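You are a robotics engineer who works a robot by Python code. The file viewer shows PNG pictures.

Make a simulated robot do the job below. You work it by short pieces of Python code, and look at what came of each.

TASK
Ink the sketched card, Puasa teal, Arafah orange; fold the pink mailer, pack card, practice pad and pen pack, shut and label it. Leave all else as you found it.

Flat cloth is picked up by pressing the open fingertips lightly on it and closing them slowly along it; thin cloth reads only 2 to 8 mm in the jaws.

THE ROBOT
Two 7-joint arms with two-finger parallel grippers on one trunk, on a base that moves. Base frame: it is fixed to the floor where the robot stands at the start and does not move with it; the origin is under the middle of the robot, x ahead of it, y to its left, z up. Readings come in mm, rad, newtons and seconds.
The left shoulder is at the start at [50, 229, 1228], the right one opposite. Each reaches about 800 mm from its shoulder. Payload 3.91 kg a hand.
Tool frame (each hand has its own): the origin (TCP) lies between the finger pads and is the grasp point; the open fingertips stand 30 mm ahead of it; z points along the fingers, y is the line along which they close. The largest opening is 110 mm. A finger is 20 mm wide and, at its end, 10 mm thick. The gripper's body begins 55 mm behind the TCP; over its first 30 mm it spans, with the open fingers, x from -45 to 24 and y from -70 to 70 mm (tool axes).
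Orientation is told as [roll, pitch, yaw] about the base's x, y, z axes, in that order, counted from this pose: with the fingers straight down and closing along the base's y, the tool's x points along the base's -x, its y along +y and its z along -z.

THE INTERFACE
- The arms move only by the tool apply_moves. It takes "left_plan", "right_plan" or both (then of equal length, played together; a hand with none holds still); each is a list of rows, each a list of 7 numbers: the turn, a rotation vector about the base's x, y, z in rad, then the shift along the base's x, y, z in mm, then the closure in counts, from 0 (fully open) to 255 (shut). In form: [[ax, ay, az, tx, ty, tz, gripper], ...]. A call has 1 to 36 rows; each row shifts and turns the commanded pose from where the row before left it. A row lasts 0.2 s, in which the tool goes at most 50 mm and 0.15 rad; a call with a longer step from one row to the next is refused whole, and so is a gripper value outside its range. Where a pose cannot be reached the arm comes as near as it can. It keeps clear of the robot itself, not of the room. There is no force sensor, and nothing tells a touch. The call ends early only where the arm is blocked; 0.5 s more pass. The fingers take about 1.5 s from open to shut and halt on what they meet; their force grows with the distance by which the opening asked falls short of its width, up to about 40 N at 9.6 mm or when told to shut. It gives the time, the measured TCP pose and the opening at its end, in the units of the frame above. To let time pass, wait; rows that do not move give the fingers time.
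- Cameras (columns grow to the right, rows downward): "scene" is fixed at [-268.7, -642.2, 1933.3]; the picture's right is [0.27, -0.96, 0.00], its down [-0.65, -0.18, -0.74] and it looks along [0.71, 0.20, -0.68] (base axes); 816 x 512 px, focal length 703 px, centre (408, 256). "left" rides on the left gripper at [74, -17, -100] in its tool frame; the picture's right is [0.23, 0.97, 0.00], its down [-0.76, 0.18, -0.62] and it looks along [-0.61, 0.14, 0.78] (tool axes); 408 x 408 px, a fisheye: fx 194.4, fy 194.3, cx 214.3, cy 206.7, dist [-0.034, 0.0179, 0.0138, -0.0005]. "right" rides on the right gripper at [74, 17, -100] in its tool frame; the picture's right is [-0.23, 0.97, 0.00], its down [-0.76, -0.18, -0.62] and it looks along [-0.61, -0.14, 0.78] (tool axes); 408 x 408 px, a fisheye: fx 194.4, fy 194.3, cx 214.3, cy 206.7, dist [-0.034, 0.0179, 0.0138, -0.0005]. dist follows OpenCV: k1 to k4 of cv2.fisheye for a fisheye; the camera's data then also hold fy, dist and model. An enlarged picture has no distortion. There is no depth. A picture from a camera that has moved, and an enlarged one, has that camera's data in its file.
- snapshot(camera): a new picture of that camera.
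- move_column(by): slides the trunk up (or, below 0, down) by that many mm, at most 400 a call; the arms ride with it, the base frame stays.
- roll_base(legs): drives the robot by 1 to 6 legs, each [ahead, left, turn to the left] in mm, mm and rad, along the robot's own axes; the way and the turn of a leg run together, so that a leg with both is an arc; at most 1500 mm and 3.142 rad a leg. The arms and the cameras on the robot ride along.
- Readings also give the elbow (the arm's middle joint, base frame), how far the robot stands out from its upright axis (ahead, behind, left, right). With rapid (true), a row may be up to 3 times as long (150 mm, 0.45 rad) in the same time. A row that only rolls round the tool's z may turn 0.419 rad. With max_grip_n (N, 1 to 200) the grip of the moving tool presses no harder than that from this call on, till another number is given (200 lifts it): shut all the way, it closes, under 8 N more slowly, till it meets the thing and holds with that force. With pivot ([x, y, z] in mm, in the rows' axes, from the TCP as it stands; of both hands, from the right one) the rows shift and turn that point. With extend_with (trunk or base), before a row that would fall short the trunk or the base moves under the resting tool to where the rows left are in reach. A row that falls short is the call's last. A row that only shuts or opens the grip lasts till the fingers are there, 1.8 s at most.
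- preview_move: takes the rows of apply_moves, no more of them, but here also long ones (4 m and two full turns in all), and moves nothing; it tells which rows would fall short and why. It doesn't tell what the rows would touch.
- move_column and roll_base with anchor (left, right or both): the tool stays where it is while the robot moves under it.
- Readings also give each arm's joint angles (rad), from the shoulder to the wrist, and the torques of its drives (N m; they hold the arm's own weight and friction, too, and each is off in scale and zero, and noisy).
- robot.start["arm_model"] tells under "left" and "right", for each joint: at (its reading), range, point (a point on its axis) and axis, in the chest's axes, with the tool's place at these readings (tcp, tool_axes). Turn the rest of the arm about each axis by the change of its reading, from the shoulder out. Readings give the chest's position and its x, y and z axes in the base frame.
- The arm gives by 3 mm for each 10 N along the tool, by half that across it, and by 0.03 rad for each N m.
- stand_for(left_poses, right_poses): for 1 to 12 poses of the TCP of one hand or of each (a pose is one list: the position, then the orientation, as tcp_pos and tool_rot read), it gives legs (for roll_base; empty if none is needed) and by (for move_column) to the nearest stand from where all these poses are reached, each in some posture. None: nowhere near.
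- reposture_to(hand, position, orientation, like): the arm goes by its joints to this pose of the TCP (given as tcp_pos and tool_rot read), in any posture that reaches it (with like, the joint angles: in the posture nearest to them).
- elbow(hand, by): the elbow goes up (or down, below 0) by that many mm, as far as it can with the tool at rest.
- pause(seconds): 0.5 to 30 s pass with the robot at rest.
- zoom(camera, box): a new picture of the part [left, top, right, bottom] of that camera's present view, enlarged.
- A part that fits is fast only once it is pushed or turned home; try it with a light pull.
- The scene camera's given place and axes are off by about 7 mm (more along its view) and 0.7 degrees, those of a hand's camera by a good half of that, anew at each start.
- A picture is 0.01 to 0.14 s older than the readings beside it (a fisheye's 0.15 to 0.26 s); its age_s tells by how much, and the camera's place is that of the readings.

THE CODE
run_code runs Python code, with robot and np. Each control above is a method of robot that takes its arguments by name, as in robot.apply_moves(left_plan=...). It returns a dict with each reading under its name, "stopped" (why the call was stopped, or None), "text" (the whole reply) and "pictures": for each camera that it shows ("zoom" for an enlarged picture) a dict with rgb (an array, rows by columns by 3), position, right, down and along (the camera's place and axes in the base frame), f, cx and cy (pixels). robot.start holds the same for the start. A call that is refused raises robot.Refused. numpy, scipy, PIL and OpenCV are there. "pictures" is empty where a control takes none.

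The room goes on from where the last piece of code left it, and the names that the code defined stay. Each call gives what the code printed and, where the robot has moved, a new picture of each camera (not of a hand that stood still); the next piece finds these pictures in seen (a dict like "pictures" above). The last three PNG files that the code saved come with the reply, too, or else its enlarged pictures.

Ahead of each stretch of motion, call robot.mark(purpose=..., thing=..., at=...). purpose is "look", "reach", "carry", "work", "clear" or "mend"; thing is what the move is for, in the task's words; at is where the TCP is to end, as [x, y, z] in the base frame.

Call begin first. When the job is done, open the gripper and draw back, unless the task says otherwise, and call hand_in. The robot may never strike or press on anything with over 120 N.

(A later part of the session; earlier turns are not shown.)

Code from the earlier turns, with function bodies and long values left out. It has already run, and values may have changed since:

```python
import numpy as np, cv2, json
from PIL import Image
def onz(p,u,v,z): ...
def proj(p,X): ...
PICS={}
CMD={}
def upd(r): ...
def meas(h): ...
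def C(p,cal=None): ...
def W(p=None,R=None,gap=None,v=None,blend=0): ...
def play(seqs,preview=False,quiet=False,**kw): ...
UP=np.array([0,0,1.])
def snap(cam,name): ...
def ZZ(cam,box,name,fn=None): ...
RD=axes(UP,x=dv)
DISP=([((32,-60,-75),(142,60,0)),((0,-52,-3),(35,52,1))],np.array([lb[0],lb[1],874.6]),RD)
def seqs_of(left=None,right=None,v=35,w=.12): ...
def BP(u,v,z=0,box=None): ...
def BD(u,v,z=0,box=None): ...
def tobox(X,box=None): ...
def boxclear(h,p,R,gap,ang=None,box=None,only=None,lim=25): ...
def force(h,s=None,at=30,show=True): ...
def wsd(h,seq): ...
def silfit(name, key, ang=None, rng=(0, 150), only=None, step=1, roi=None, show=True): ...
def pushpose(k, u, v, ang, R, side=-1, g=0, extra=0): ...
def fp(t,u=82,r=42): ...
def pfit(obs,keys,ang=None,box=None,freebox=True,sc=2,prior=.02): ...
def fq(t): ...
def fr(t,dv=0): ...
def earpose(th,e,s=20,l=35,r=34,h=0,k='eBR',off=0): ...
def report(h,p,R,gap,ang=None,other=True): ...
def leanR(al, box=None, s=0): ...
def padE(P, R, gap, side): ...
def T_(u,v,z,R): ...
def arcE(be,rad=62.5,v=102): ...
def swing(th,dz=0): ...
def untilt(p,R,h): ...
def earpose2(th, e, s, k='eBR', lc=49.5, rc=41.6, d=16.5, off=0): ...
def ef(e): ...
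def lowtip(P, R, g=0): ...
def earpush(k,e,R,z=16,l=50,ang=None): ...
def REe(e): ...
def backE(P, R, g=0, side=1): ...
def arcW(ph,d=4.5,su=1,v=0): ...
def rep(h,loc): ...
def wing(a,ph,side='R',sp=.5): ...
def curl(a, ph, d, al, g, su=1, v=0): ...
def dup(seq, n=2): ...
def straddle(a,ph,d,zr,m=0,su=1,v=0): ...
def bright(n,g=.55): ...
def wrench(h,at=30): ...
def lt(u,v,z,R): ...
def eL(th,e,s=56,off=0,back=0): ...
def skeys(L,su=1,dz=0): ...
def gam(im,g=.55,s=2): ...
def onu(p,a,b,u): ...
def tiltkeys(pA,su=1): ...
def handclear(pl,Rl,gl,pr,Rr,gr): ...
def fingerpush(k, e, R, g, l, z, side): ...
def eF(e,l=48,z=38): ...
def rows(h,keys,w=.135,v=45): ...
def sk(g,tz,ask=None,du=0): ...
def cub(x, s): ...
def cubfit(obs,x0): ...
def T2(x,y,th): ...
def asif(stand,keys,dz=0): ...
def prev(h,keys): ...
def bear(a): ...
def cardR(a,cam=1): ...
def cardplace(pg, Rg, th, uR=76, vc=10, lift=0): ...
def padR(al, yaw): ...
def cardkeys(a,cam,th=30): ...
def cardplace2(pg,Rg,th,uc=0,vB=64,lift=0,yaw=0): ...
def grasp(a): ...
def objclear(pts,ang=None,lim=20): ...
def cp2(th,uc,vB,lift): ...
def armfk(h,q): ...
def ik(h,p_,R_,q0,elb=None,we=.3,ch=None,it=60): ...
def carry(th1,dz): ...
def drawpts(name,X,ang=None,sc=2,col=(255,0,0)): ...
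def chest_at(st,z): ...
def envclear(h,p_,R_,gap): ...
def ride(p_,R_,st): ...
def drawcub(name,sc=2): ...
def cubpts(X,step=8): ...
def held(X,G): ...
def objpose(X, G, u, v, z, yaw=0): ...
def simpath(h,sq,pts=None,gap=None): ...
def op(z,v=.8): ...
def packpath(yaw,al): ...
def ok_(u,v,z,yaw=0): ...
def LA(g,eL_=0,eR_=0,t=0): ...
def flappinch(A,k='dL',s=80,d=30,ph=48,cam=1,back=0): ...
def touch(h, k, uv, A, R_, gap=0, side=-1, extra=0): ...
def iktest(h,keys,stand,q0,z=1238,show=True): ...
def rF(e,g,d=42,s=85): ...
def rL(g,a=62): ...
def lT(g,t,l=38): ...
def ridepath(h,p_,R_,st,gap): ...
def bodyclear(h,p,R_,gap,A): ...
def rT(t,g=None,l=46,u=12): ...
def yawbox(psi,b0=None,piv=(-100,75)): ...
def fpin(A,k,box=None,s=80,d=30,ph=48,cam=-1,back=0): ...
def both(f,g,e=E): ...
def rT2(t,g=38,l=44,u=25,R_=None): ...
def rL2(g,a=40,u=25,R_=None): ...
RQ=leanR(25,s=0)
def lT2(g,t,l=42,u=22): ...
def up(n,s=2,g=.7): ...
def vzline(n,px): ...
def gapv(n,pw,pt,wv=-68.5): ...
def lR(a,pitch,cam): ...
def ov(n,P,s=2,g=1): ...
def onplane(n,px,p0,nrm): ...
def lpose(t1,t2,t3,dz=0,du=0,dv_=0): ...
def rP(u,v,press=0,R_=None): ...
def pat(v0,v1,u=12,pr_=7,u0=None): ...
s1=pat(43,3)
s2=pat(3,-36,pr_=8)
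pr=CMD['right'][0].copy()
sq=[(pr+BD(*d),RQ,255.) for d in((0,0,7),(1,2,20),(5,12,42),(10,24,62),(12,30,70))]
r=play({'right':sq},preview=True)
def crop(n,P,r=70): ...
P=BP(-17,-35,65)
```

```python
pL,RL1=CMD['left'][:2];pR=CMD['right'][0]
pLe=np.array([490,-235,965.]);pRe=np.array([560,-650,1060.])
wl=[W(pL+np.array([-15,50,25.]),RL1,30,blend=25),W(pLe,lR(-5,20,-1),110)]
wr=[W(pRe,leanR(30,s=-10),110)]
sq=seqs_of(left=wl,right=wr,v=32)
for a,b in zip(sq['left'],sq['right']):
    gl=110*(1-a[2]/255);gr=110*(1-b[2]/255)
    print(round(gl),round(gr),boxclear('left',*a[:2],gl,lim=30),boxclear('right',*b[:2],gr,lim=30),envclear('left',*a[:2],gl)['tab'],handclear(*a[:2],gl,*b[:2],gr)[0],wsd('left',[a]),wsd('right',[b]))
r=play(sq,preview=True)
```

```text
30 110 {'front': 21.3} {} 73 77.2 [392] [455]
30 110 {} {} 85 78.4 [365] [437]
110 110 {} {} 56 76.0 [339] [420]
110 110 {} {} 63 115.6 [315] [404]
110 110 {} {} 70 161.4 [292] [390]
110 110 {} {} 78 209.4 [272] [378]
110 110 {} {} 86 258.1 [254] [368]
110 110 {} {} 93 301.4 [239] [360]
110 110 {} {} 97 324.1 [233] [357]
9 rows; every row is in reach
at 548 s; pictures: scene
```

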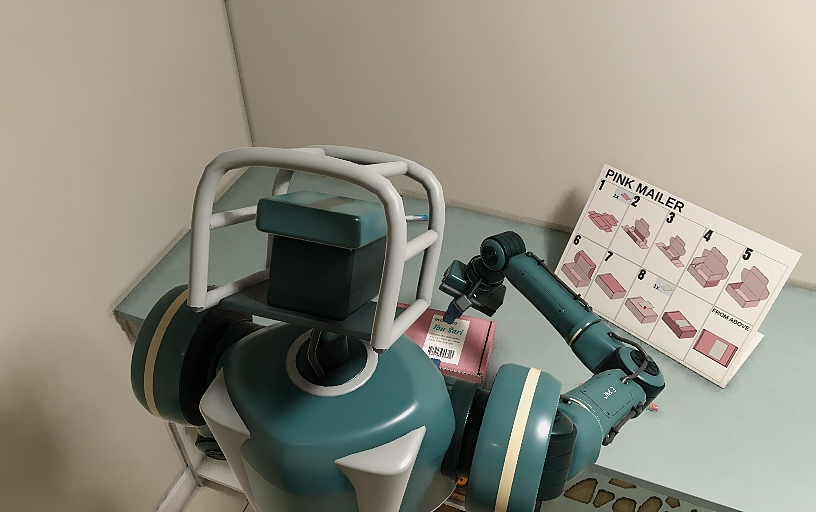

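```python
wl=[W(pL+np.array([-12,50,25.]),RL1,30,blend=25),W(np.array([515,-225,965.]),lR(-5,15,-1),110)]
sq=seqs_of(left=wl,right=wr,v=32)
assert all(not boxclear('left',*a[:2],110*(1-a[2]/255),lim=15) for a in sq['left'])
r=play(sq,preview=True);assert 'every row' in r['text']
robot.mark(purpose='clear',thing='pink mailer',at=list(map(float,pRe)))
play(sq)
snap('scene','s_end');snap('right','r_end');snap('left','l_end')
ZZ('scene',[400,295,510,390],'s_endz','z1.png')
Image.fromarray(np.hstack([up('l_end',2,1),up('r_end',2,1)])).save('z2.png')
print([k for k in (PICS.keys() if 'PICS' in globals() else [])][:5])
```

```text
9 rows; every row is in reach
t=550.3 stop=None base=[147.1, -425.3, -0.06] chest_z=1238
 l p=[ 514.7 -227.1  965.4] rpy=[1.307, -0.006, -1.658] gap=109.7  err=[-0.3 -2.1  0.4] rerr=[-0.006  0.003  0.   ] q=[ 0.1   1.12 -1.14  2.41 -0.86 -1.2   0.11] elbow=[ 252.   67. 1087.]
 r p=[ 560.7 -651.  1060.1] rpy=[0.531, -0.149, -0.085] gap=109.7  err=[ 0.7 -1.   0.1] rerr=[0.001 0.002 0.002] q=[ 0.92  1.08 -0.84  2.02  1.62 -1.33  0.8 ] elbow=[ 301. -930. 1151.]
['s0', 'l0', 'r0', 'zl1', 'zl2']
at 550 s; pictures: scene, right, left, z1.png, z2.png
```

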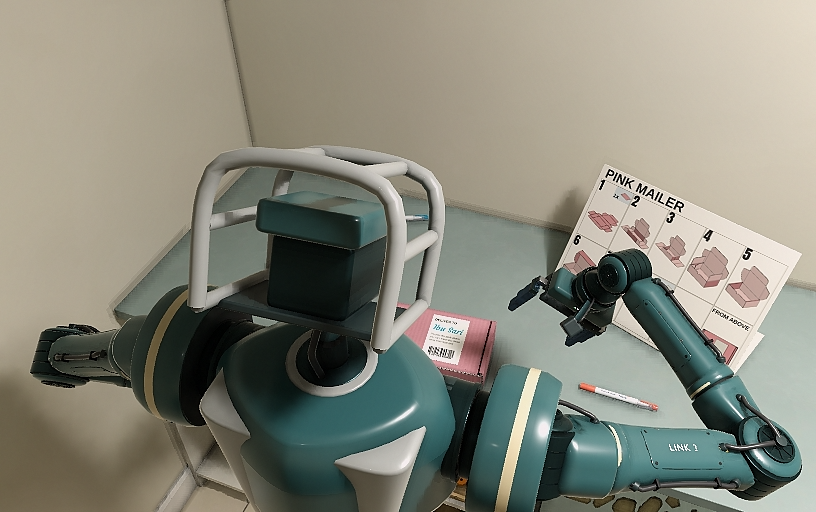

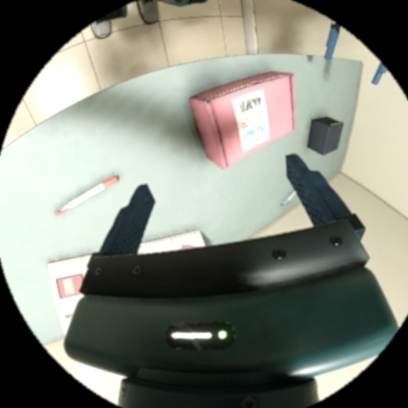

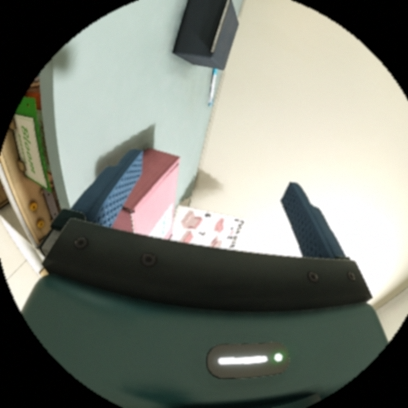

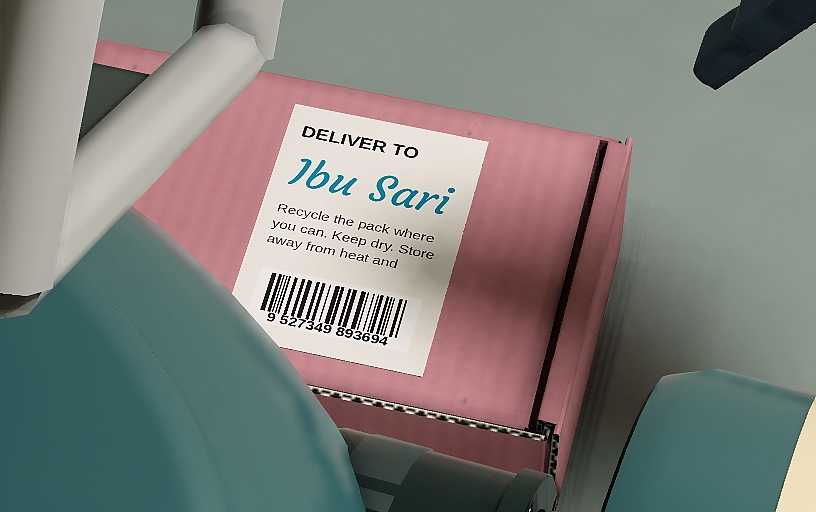

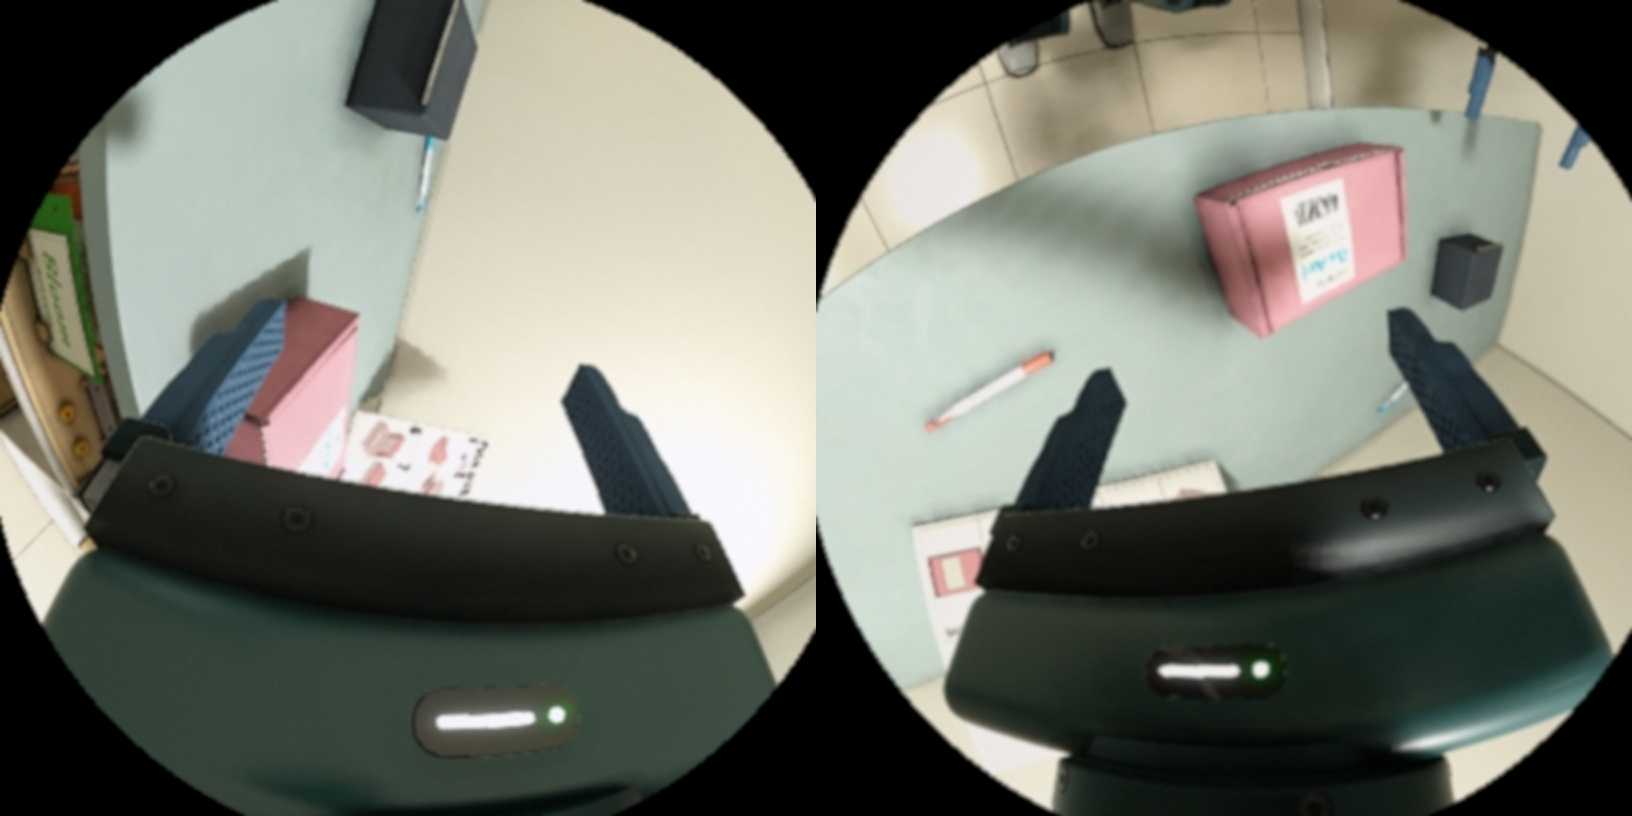

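```python
upd(robot.pause(seconds=10))
ZZ('scene',[400,295,510,390],'s_endz2');snap('scene','s_end2')
a=C('s_endz')['rgb'];b=C('s_endz2')['rgb']
g=lambda im:np.float32(cv2.cvtColor(im,cv2.COLOR_RGB2GRAY))
print('shift of label/lid px',cv2.phaseCorrelate(g(a)[100:440,260:640],g(b)[100:440,260:640]))
Image.fromarray(np.hstack([a,b])).save('z1.png')
Image.fromarray(np.hstack([C('s0')['rgb'],C('s_end2')['rgb']])).save('z2.png')
c=C('r_end')
print('teal',np.round(onz(C('l_end'),431/2,140/2,807)),np.round(onz(C('l_end'),421/2,212/2,807)))
print('orange',np.round(onz(c,(1053-816)/2,357/2,807)),np.round(onz(c,(926-816)/2,430/2,807)))
D8=np.array([(x,y,z) for x in(32,142) for y in(-60,60) for z in(-75,0)])@RD.T+DISP[1]
im=up('r_end',4,1);[cv2.circle(im,tuple(np.int32(p)),3,(255,0,0),-1) for p in proj(c,D8)*4]
Image.fromarray(im[350:950,1000:1500]).save('z3.png')
```

```text
shift of label/lid px ((0.009052771836934426, -0.0022377099733432715), 0.9965526997491165)
teal [1029. -178.  807.] [1070. -309.  807.]
orange [ 636. -732.  807.] [ 619. -884.  807.]
at 560 s; pictures: scene, z1.png, z2.png, z3.png
```

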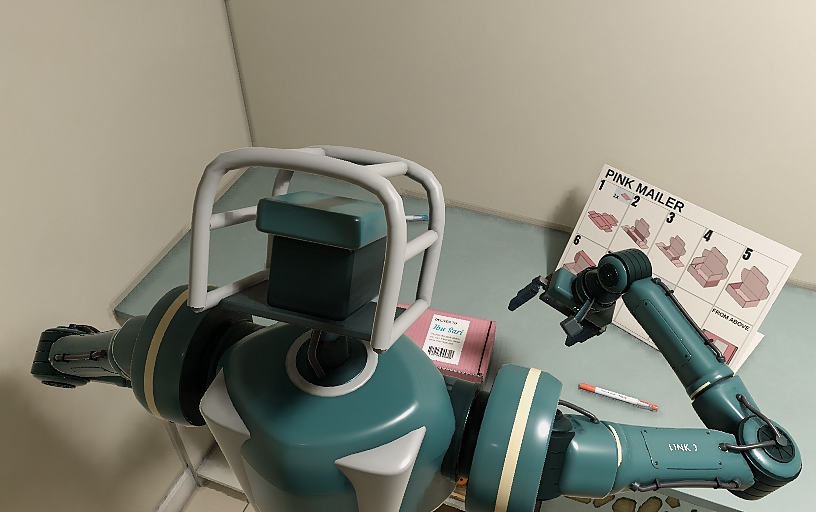

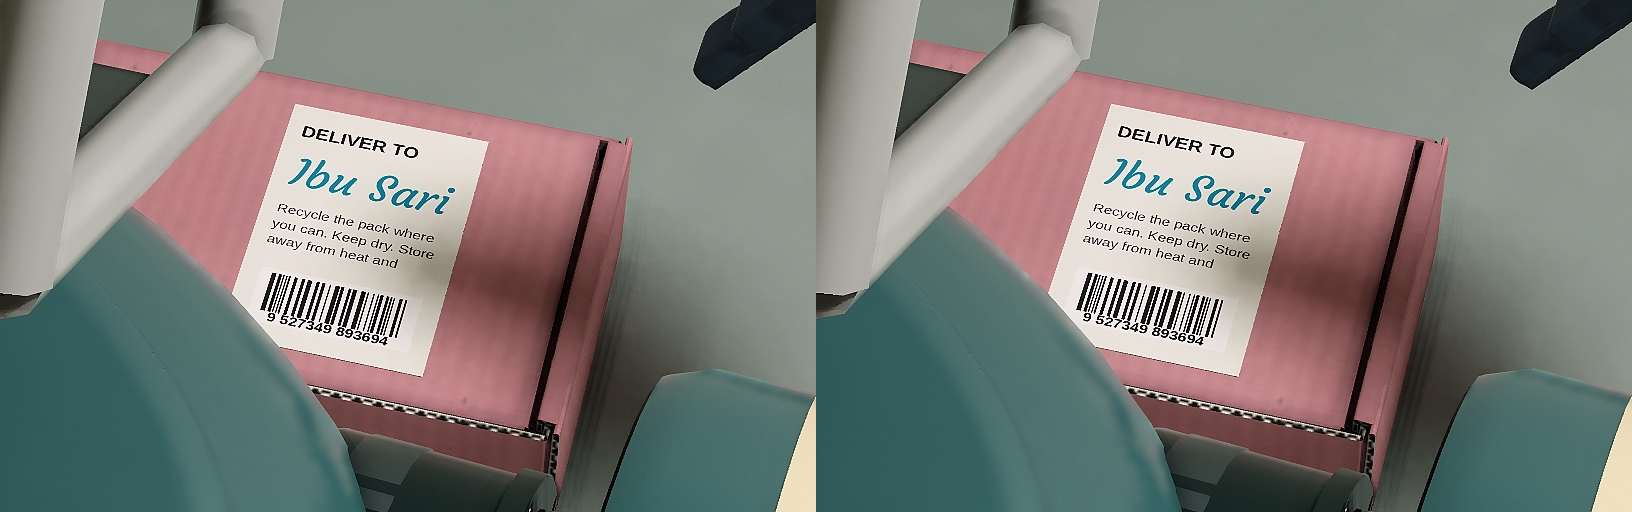

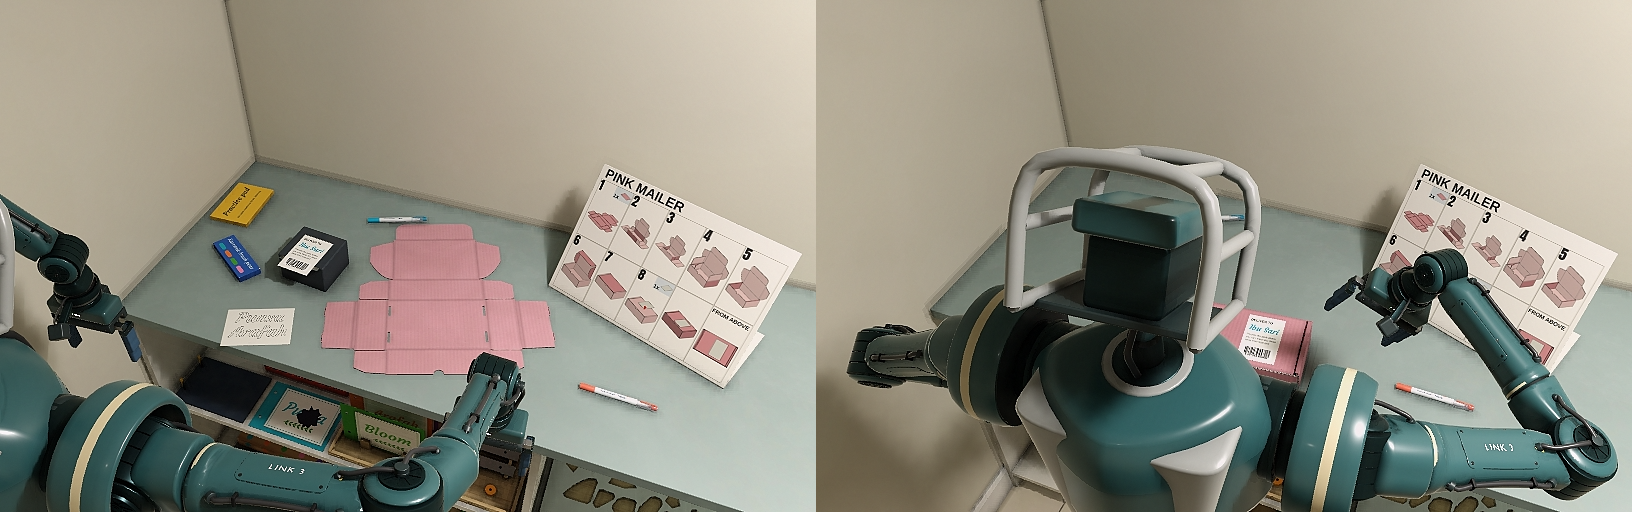

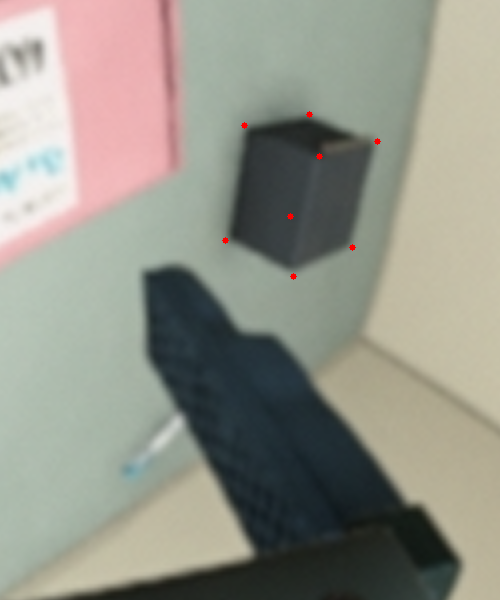

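Request:
hand_in()

```text
Handed in.
```

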